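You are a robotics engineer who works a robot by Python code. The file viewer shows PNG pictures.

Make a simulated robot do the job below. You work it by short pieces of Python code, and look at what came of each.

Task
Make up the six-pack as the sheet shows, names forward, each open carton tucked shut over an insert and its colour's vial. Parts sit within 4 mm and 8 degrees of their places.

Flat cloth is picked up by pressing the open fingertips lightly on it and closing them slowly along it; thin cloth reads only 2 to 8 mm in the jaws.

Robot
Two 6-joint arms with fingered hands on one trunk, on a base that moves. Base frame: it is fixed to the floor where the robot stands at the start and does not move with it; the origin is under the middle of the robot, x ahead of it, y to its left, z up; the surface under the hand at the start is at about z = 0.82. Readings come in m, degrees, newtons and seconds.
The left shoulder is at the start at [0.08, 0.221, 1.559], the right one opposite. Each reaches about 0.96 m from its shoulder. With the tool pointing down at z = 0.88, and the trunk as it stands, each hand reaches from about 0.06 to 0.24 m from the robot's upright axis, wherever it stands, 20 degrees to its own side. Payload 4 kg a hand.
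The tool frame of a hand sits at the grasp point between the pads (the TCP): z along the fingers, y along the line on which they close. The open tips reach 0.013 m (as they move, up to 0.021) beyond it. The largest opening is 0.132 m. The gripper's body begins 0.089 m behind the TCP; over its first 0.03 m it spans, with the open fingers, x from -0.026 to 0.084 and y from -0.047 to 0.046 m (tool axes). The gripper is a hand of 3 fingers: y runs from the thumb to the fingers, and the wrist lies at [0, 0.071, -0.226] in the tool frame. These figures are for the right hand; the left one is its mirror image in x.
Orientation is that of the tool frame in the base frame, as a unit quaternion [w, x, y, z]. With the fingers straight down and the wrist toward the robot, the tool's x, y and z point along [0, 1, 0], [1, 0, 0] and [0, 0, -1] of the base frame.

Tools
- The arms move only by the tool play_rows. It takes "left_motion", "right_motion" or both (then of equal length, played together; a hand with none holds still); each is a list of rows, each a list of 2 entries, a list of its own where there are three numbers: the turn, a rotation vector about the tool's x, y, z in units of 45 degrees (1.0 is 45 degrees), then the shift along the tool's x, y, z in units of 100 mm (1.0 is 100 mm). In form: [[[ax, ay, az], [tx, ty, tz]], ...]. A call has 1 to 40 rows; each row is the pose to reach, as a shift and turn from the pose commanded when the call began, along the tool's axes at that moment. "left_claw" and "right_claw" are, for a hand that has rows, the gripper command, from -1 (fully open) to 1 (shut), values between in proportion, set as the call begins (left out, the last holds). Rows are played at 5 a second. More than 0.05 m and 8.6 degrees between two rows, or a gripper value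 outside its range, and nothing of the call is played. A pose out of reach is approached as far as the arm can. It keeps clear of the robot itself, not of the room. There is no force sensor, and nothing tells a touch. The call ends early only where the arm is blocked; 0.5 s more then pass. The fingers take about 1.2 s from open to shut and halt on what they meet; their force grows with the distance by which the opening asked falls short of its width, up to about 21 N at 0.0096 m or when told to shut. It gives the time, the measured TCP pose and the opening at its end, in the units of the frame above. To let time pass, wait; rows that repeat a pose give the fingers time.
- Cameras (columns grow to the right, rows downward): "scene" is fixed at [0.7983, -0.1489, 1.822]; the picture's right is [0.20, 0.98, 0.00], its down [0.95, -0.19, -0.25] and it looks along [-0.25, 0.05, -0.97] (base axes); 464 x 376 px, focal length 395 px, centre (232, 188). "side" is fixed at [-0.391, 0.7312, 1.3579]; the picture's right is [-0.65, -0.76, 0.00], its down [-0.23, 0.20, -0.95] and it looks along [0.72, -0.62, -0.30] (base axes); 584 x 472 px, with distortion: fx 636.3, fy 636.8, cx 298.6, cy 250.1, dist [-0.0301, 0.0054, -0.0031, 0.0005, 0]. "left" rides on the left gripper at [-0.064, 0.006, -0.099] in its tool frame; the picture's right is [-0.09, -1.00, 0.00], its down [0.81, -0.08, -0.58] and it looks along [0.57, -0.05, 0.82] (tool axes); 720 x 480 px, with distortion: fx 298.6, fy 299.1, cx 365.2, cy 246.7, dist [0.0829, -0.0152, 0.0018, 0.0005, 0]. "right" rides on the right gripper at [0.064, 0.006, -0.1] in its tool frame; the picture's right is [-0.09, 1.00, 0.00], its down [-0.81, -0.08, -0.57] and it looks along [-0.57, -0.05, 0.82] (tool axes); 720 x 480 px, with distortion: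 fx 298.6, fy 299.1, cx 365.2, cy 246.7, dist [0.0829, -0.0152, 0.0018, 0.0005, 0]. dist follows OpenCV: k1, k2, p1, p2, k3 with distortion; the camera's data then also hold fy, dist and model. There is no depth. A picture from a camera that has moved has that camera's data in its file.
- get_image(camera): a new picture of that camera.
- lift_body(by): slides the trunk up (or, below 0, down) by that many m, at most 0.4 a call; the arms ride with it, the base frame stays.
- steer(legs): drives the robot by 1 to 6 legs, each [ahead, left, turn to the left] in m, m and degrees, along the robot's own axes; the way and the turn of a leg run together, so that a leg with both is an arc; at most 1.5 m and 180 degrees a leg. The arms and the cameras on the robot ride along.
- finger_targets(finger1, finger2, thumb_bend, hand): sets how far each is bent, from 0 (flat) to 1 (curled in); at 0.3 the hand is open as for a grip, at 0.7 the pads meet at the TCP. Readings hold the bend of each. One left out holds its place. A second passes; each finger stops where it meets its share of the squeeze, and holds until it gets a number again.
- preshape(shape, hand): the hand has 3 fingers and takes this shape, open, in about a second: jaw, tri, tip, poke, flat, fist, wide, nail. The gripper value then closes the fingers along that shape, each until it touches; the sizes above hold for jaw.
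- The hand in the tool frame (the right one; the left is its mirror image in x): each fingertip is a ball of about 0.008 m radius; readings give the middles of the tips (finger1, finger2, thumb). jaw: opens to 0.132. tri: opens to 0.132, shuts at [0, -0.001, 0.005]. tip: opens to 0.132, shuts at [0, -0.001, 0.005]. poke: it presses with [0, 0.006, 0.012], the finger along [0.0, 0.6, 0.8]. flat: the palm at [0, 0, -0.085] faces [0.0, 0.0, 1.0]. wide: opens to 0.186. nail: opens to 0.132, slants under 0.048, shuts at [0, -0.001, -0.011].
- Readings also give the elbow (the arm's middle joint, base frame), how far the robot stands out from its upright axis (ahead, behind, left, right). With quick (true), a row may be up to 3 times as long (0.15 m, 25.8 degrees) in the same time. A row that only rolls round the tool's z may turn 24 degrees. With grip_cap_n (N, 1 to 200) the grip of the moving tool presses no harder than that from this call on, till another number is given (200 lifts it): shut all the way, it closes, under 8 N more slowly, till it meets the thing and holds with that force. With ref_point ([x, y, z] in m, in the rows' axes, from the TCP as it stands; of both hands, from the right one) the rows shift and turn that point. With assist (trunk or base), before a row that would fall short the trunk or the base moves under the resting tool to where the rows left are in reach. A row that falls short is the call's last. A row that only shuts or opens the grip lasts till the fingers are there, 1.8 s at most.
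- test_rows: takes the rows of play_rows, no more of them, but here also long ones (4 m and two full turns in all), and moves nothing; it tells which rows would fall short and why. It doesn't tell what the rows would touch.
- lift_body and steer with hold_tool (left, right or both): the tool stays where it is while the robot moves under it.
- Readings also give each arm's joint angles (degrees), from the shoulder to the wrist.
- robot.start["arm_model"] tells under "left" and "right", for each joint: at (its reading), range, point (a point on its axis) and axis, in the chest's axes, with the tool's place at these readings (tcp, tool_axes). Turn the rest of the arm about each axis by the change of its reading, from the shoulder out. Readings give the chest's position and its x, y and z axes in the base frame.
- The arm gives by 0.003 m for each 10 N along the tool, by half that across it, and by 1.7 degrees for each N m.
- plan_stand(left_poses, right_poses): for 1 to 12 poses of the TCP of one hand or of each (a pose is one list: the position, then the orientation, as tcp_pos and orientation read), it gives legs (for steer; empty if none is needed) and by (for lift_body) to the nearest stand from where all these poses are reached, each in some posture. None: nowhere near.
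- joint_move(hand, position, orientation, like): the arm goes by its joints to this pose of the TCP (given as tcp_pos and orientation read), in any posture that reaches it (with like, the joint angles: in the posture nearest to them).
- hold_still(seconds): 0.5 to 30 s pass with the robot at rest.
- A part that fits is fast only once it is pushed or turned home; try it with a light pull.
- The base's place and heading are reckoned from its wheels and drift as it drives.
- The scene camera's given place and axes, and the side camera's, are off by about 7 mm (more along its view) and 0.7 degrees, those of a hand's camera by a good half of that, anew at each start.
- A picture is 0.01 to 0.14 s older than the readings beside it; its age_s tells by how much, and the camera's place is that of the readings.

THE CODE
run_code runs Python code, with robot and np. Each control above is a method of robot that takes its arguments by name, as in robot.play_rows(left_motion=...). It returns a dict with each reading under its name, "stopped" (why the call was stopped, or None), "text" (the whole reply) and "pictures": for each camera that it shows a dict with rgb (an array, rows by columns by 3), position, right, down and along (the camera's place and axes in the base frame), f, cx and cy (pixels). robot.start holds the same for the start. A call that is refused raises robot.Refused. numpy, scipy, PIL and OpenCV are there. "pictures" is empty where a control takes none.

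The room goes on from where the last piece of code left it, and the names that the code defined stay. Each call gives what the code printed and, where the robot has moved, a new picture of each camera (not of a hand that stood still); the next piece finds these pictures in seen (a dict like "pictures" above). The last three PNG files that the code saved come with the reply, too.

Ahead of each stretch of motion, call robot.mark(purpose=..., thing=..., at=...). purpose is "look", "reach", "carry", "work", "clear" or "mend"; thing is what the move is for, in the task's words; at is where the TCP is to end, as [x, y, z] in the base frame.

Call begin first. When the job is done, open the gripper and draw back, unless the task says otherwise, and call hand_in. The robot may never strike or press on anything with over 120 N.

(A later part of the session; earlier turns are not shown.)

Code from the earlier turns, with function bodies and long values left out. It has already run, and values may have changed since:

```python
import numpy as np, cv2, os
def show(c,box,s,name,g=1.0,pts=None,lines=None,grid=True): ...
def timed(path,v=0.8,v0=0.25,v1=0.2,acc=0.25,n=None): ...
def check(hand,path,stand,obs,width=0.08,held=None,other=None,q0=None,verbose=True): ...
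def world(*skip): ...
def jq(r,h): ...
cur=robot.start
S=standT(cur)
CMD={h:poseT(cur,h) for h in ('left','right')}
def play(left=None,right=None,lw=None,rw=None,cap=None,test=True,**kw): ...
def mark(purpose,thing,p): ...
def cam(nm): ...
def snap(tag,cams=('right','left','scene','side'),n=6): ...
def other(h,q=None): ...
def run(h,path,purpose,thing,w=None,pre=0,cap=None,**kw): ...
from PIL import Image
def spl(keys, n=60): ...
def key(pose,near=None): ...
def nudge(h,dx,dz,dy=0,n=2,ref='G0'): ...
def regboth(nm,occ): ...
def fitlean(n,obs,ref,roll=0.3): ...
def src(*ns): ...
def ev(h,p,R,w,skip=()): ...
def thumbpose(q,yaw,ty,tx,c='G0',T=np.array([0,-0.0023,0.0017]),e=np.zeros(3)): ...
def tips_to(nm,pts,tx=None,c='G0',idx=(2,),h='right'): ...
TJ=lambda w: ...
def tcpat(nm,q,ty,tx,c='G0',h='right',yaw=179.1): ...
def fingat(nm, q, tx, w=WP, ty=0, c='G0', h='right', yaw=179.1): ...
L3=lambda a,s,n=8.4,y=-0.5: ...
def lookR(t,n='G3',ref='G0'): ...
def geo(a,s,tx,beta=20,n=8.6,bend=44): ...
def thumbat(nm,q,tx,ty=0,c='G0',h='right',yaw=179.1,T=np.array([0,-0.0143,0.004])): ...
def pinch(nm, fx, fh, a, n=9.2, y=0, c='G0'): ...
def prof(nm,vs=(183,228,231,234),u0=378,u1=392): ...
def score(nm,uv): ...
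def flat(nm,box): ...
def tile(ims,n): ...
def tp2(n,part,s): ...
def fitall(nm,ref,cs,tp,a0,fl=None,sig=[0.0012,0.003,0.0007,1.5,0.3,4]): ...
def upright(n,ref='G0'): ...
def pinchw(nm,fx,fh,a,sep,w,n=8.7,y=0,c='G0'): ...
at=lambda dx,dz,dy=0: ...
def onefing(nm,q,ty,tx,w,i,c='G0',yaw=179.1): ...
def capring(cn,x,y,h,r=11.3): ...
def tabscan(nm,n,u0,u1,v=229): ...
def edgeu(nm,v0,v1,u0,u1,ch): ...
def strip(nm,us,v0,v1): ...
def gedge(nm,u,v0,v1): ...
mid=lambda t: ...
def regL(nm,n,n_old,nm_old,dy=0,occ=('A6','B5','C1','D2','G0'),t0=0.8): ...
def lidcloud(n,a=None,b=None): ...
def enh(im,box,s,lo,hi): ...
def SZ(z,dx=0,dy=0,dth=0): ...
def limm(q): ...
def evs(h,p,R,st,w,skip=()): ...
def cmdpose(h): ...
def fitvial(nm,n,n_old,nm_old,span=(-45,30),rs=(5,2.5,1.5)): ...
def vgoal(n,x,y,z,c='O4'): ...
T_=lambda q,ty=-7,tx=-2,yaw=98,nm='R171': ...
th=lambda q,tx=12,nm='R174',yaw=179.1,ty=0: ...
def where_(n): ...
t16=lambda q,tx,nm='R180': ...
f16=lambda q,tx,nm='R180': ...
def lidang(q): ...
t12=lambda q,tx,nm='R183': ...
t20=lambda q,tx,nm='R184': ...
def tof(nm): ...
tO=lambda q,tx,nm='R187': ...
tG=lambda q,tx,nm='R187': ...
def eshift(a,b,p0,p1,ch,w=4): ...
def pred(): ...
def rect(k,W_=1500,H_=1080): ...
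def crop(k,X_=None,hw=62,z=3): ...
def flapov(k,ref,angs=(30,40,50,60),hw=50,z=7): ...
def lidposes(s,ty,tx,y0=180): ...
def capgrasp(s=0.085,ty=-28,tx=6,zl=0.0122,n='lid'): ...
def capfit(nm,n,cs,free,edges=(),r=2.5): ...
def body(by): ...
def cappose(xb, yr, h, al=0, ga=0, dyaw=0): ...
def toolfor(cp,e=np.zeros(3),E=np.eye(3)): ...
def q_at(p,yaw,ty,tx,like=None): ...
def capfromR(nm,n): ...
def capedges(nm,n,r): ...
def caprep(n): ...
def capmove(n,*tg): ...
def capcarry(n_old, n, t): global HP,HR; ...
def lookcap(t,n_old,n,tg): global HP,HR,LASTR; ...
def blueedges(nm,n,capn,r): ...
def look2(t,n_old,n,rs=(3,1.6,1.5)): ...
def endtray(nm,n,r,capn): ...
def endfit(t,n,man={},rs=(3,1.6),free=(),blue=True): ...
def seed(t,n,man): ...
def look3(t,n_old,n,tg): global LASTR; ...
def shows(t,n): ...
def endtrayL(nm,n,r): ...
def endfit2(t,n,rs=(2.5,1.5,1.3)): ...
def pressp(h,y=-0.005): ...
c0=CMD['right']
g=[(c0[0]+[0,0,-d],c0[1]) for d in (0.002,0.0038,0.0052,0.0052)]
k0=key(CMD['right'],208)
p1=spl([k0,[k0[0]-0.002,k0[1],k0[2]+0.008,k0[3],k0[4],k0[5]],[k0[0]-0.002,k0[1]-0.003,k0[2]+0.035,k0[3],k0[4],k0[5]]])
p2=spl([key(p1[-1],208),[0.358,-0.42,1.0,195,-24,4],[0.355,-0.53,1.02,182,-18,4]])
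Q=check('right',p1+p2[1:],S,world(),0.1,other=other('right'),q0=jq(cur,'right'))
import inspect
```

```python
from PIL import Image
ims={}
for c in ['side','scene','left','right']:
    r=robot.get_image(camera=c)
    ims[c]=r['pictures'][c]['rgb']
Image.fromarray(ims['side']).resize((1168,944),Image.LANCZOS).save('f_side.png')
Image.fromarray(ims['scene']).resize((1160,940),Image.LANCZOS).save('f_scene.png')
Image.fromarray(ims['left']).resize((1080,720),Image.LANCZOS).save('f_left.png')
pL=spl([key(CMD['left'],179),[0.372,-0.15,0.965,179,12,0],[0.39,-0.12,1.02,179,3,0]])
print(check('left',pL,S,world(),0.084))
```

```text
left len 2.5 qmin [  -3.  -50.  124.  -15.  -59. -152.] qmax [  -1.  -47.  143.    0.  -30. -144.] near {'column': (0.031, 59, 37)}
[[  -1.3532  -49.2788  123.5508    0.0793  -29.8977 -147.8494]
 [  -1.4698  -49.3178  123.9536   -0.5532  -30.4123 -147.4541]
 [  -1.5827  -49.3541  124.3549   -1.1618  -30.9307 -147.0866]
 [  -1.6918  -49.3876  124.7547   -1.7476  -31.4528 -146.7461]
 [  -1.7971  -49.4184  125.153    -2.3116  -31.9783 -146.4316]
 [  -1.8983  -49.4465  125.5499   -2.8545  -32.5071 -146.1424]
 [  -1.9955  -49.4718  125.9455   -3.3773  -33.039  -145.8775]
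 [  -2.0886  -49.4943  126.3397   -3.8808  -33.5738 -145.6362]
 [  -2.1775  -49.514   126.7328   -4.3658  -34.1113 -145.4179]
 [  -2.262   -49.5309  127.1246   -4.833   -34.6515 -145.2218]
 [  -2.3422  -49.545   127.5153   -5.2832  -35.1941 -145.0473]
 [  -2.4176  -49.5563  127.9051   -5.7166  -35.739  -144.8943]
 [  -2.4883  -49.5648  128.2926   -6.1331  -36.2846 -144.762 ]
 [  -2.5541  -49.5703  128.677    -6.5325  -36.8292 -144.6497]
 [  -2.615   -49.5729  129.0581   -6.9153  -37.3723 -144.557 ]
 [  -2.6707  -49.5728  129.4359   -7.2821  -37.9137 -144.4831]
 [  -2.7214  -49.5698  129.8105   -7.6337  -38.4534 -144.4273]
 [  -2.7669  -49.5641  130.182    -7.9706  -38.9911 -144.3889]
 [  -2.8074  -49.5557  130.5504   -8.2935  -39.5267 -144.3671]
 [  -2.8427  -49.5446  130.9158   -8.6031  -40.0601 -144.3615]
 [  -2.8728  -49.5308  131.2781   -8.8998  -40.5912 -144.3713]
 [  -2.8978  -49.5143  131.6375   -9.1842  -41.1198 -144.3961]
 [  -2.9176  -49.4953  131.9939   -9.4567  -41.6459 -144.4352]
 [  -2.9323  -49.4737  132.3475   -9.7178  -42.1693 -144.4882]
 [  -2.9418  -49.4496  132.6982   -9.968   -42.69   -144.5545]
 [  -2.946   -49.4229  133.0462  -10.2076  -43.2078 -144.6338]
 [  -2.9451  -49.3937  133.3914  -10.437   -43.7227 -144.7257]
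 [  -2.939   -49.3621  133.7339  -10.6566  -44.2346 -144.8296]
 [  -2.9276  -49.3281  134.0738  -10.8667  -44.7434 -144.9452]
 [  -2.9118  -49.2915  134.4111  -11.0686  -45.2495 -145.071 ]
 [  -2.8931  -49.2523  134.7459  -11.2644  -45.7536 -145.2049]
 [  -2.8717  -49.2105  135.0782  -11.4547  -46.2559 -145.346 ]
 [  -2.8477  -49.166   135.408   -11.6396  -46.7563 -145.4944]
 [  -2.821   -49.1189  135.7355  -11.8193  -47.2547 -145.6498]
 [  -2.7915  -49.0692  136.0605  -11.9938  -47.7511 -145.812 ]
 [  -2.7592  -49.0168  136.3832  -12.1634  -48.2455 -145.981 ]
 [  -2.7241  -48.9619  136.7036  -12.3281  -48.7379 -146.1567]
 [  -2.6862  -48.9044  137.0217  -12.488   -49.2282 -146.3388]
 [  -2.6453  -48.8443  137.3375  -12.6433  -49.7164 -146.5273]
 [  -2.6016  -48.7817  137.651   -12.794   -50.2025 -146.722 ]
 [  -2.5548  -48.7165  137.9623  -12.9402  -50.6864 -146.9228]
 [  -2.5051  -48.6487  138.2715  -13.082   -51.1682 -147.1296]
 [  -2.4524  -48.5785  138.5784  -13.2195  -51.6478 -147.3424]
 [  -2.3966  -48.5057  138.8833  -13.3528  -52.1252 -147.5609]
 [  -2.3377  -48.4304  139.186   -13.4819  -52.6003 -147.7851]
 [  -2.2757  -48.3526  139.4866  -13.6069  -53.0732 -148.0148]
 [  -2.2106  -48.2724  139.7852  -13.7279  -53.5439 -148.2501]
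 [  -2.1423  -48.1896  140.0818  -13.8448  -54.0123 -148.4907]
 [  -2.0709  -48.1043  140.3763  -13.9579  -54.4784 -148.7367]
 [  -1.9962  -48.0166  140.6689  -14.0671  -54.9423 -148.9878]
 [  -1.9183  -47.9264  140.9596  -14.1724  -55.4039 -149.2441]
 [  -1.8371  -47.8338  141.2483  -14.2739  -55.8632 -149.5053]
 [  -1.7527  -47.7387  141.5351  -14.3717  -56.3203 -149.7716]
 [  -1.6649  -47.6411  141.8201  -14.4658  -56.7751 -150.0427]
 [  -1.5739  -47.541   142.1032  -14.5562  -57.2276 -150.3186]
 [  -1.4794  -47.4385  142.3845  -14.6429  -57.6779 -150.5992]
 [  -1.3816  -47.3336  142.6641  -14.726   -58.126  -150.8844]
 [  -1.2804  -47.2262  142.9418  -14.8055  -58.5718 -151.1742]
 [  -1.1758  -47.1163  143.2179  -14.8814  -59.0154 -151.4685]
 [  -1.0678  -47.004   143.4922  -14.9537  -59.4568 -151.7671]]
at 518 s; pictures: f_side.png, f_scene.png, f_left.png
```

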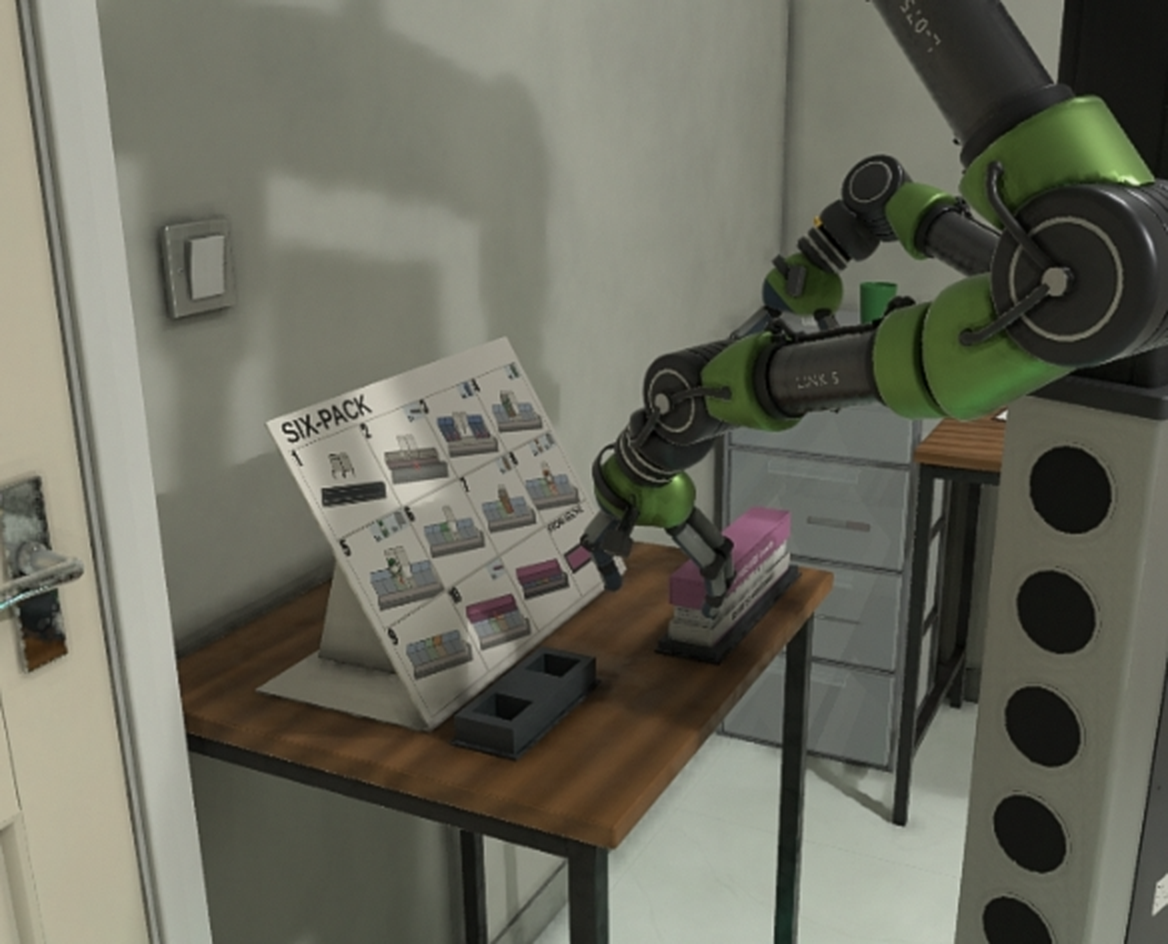

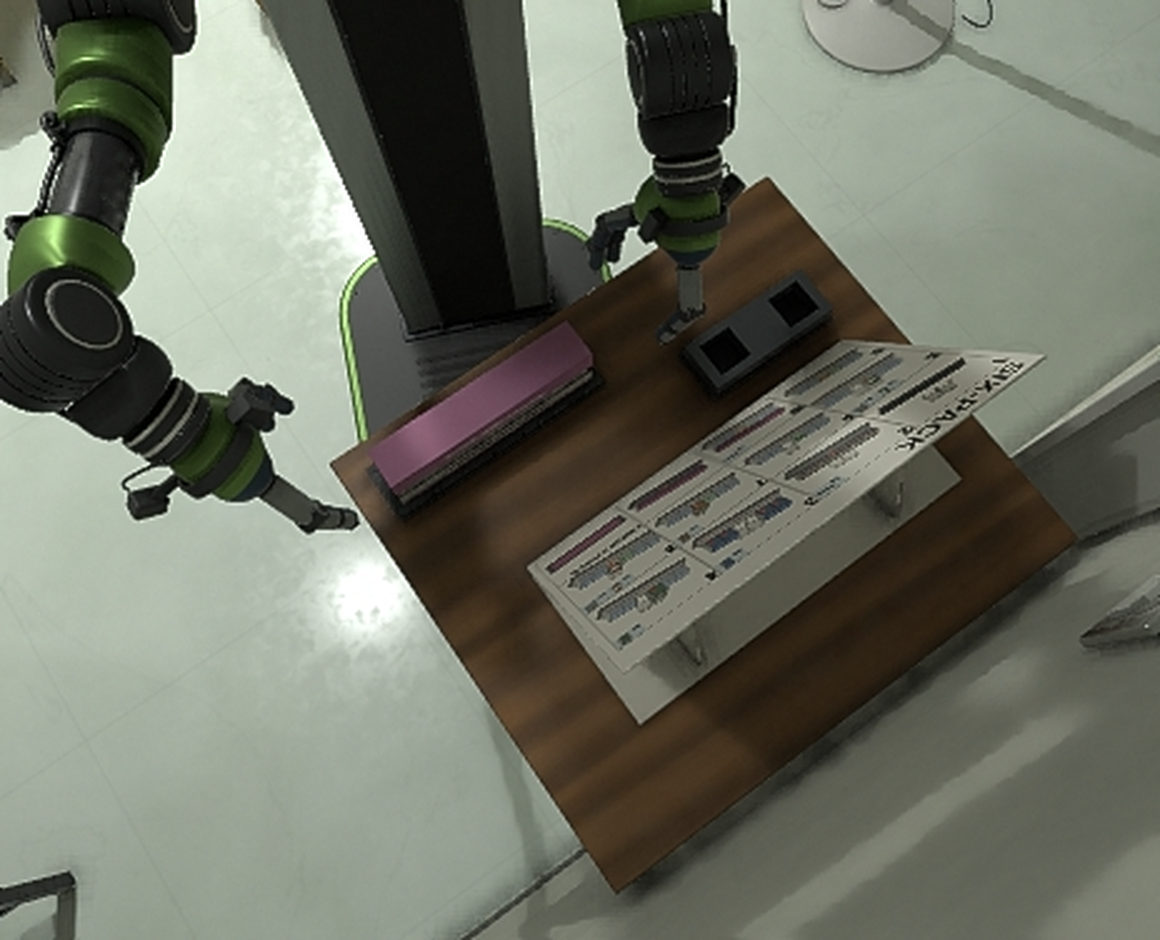

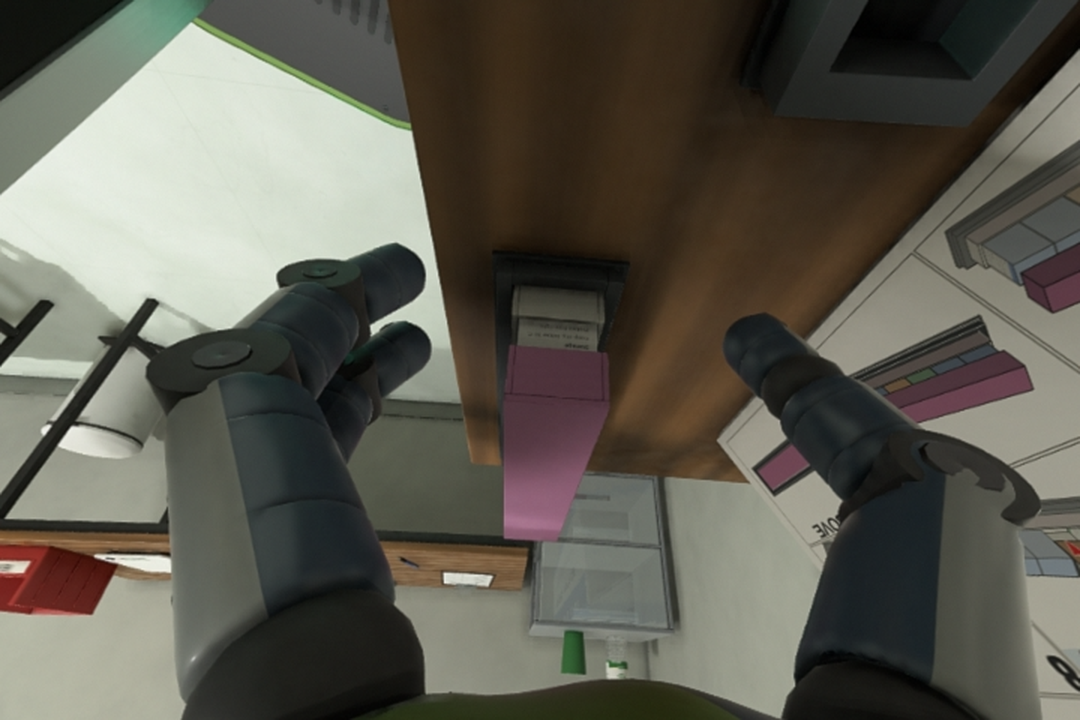

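```python
import cv2
a=ims['left'].copy()
r=robot.hold_still(seconds=8)
b=robot.get_image(camera='left')['pictures']['left']['rgb']
box=(322,160,428,370)
ca=Image.fromarray(a).crop(box).resize((106*4,210*4),Image.LANCZOS)
cb=Image.fromarray(b).crop(box).resize((106*4,210*4),Image.LANCZOS)
W=Image.new('RGB',(106*8+10,210*4)); W.paste(ca,(0,0)); W.paste(cb,(106*4+10,0)); W.save('creep.png')
def pinkmask(x):
    x=x.astype(float); m=(x[...,0]>1.25*x[...,1])&(x[...,2]>1.1*x[...,1])
    return m[box[1]:box[3],box[0]:box[2]]
for x in (a,b):
    m=pinkmask(x); ys,xs=np.nonzero(m); print(m.sum(), xs.mean(), ys.mean(), ys.min(), ys.max())
for end in ([0.39,-0.12,1.02,179,3,0],[0.385,-0.135,1.0,179,12,0],[0.385,-0.13,1.0,179,20,0],[0.39,-0.13,1.01,179,16,0]):
    mid=[(0.356+end[0])/2-0.003,(-0.178+end[1])/2,(0.915+end[2])/2,179,(22+end[4])/2,0]
    p=spl([key(CMD['left'],179),mid,end]); q=check('left',p,S,world(),0.084)
```

```text
7120 43.3623595505618 130.111797752809 71 200
7107 43.40706345856198 130.0703531729281 71 200
left len 2.5 qmin [  -2.  -50.  124.  -15.  -59. -152.] qmax [  -1.  -47.  143.    0.  -30. -146.] near {'column': (0.031, 59, 37)}
left len 2.0 qmin [  -1.  -50.  124.    0.  -50. -163.] qmax [  10.  -49.  140.    1.  -30. -148.] near {'column': (-0.017, 59, 37)}
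left len 2.0 qmin [  -1.  -51.  124.    0.  -54. -192.] qmax [  33.  -49.  139.   27.  -30. -148.] near {'column': (-0.113, 59, 37)}
left len 2.2 qmin [  -1.  -50.  124.    0.  -53. -179.] qmax [  23.  -49.  141.   16.  -30. -148.] near {'column': (-0.074, 59, 37)}
at 526 s; pictures: scene, side, creep.png
```

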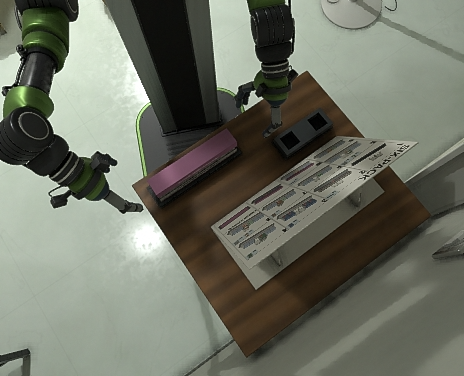

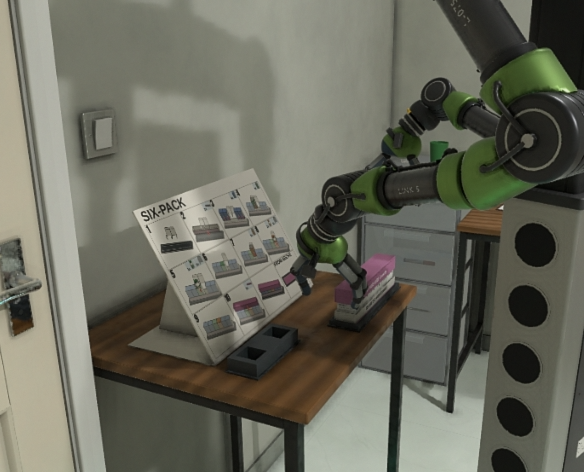

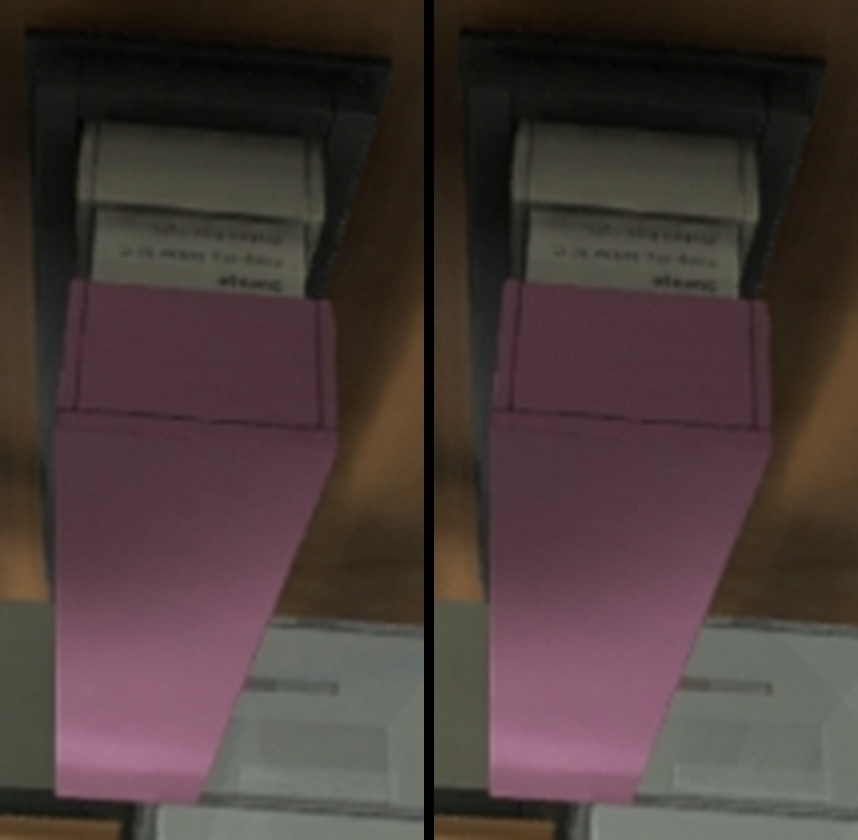

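```python
pL=spl([key(CMD['left'],179),[0.369,-0.155,0.96,179,11,0],[0.385,-0.13,1.01,179,0,0]])
q=check('left',pL,S,world(),0.084)
```

```text
left len 2.6 qmin [ -13.  -49.  124.  -25.  -64. -148.] qmax [  -1.  -46.  141.    0.  -30. -136.] near {'column': (0.032, 0, 37)}
at 526 s; pictures: none, as the robot has not moved
```

```python
run('left',pL,'clear','pink lid')
ims={c:robot.get_image(camera=c)['pictures'][c]['rgb'] for c in ['side','scene','left','right']}
Image.fromarray(ims['side']).crop((300,220,440,350)).resize((1120,1040),Image.LANCZOS).save('f_side.png')
Image.fromarray(ims['right']).resize((1080,720),Image.LANCZOS).save('f_right.png')
```

```text
t 527.6 stopped None stand [  0.0668  -0.2351 -23.8      1.5277]
  left [ 0.385  -0.1283  1.0129] err mm [0.  1.7 2.9] deg [-0.16  0.03 -0.15] w 0.0841 q [ -10.8  -45.3  142.   -23.4  -63.7 -141.9]
  right [ 0.3546 -0.5286  1.0239] err mm [-0.4  1.4  3.9] deg [ 0.23  0.05 -0.09] w 0.0998 q [  6.2 -17.9 126.8  35.1 -77.2 157.3]
at 528 s; pictures: scene, left, side, f_side.png, f_right.png
```

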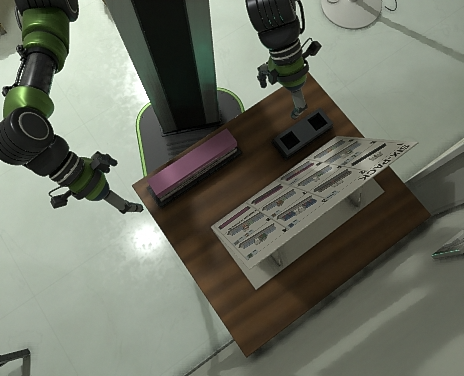

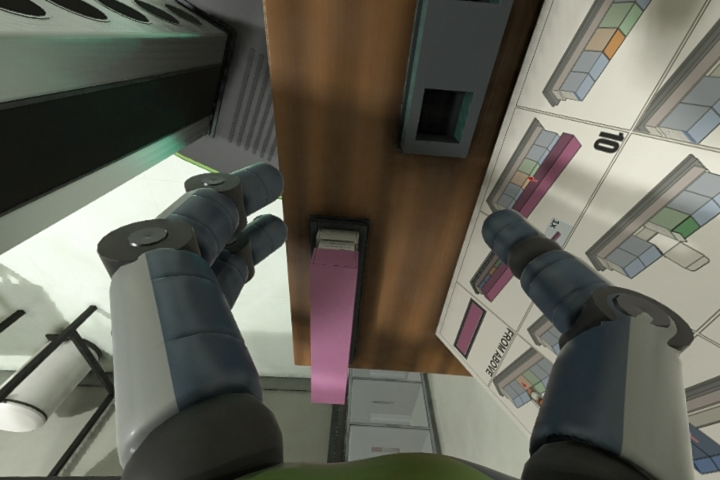

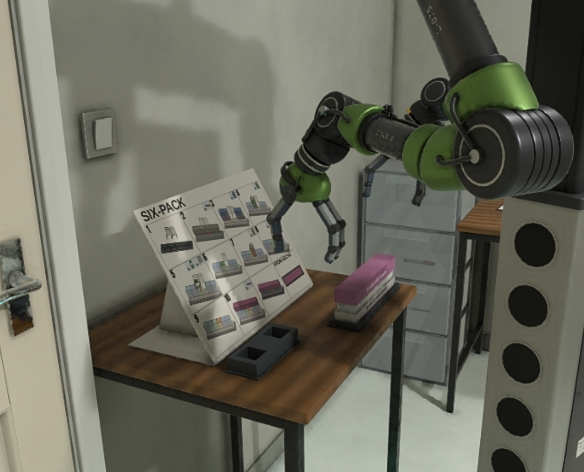

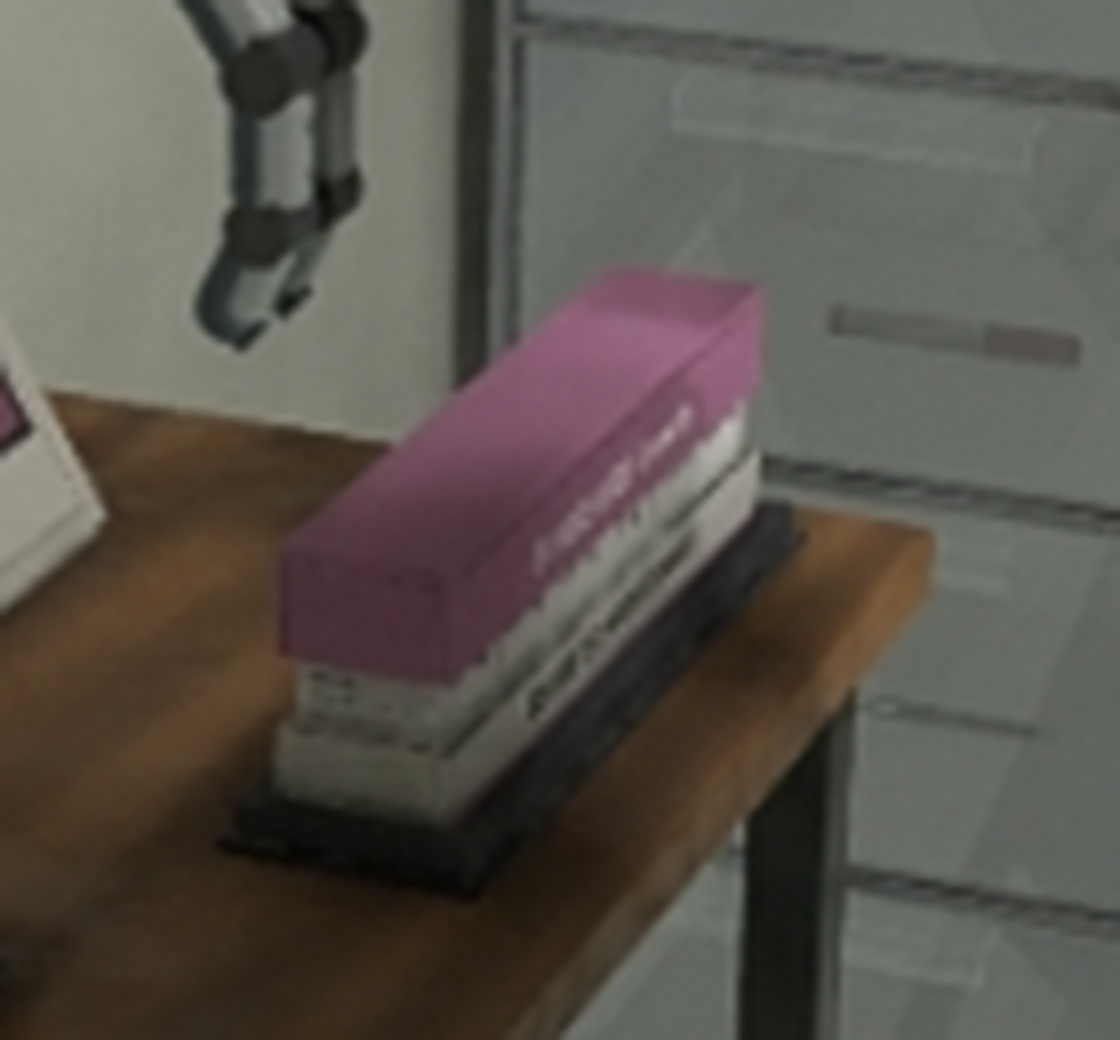

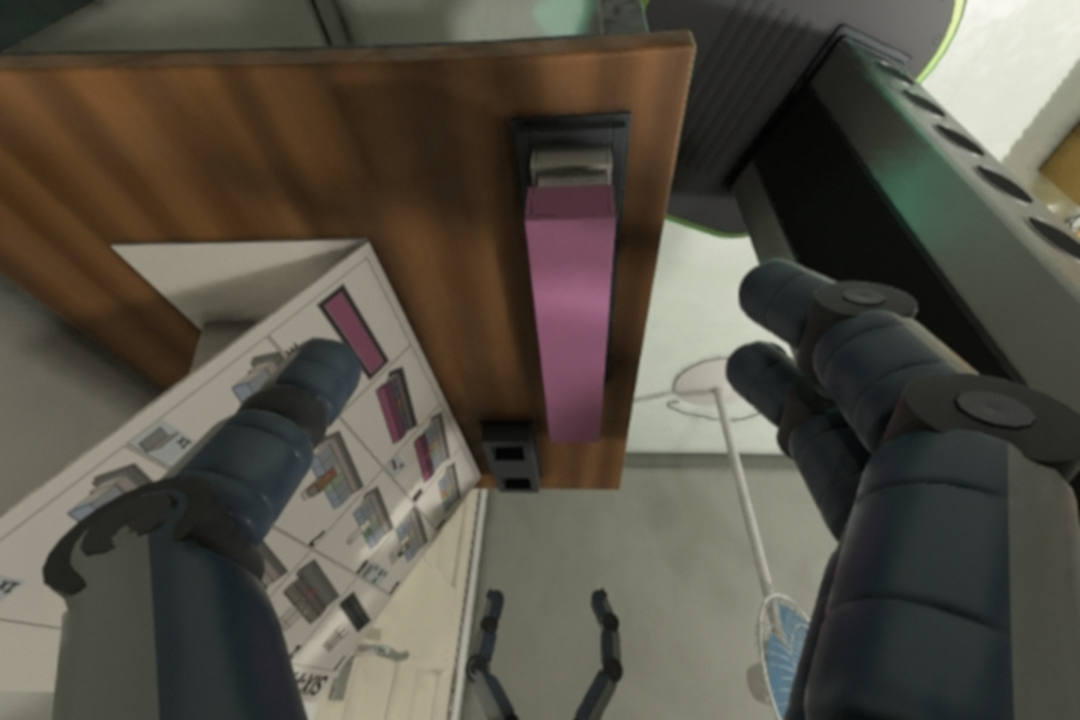

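Request:
hand_in()

```text
Handed in.
```

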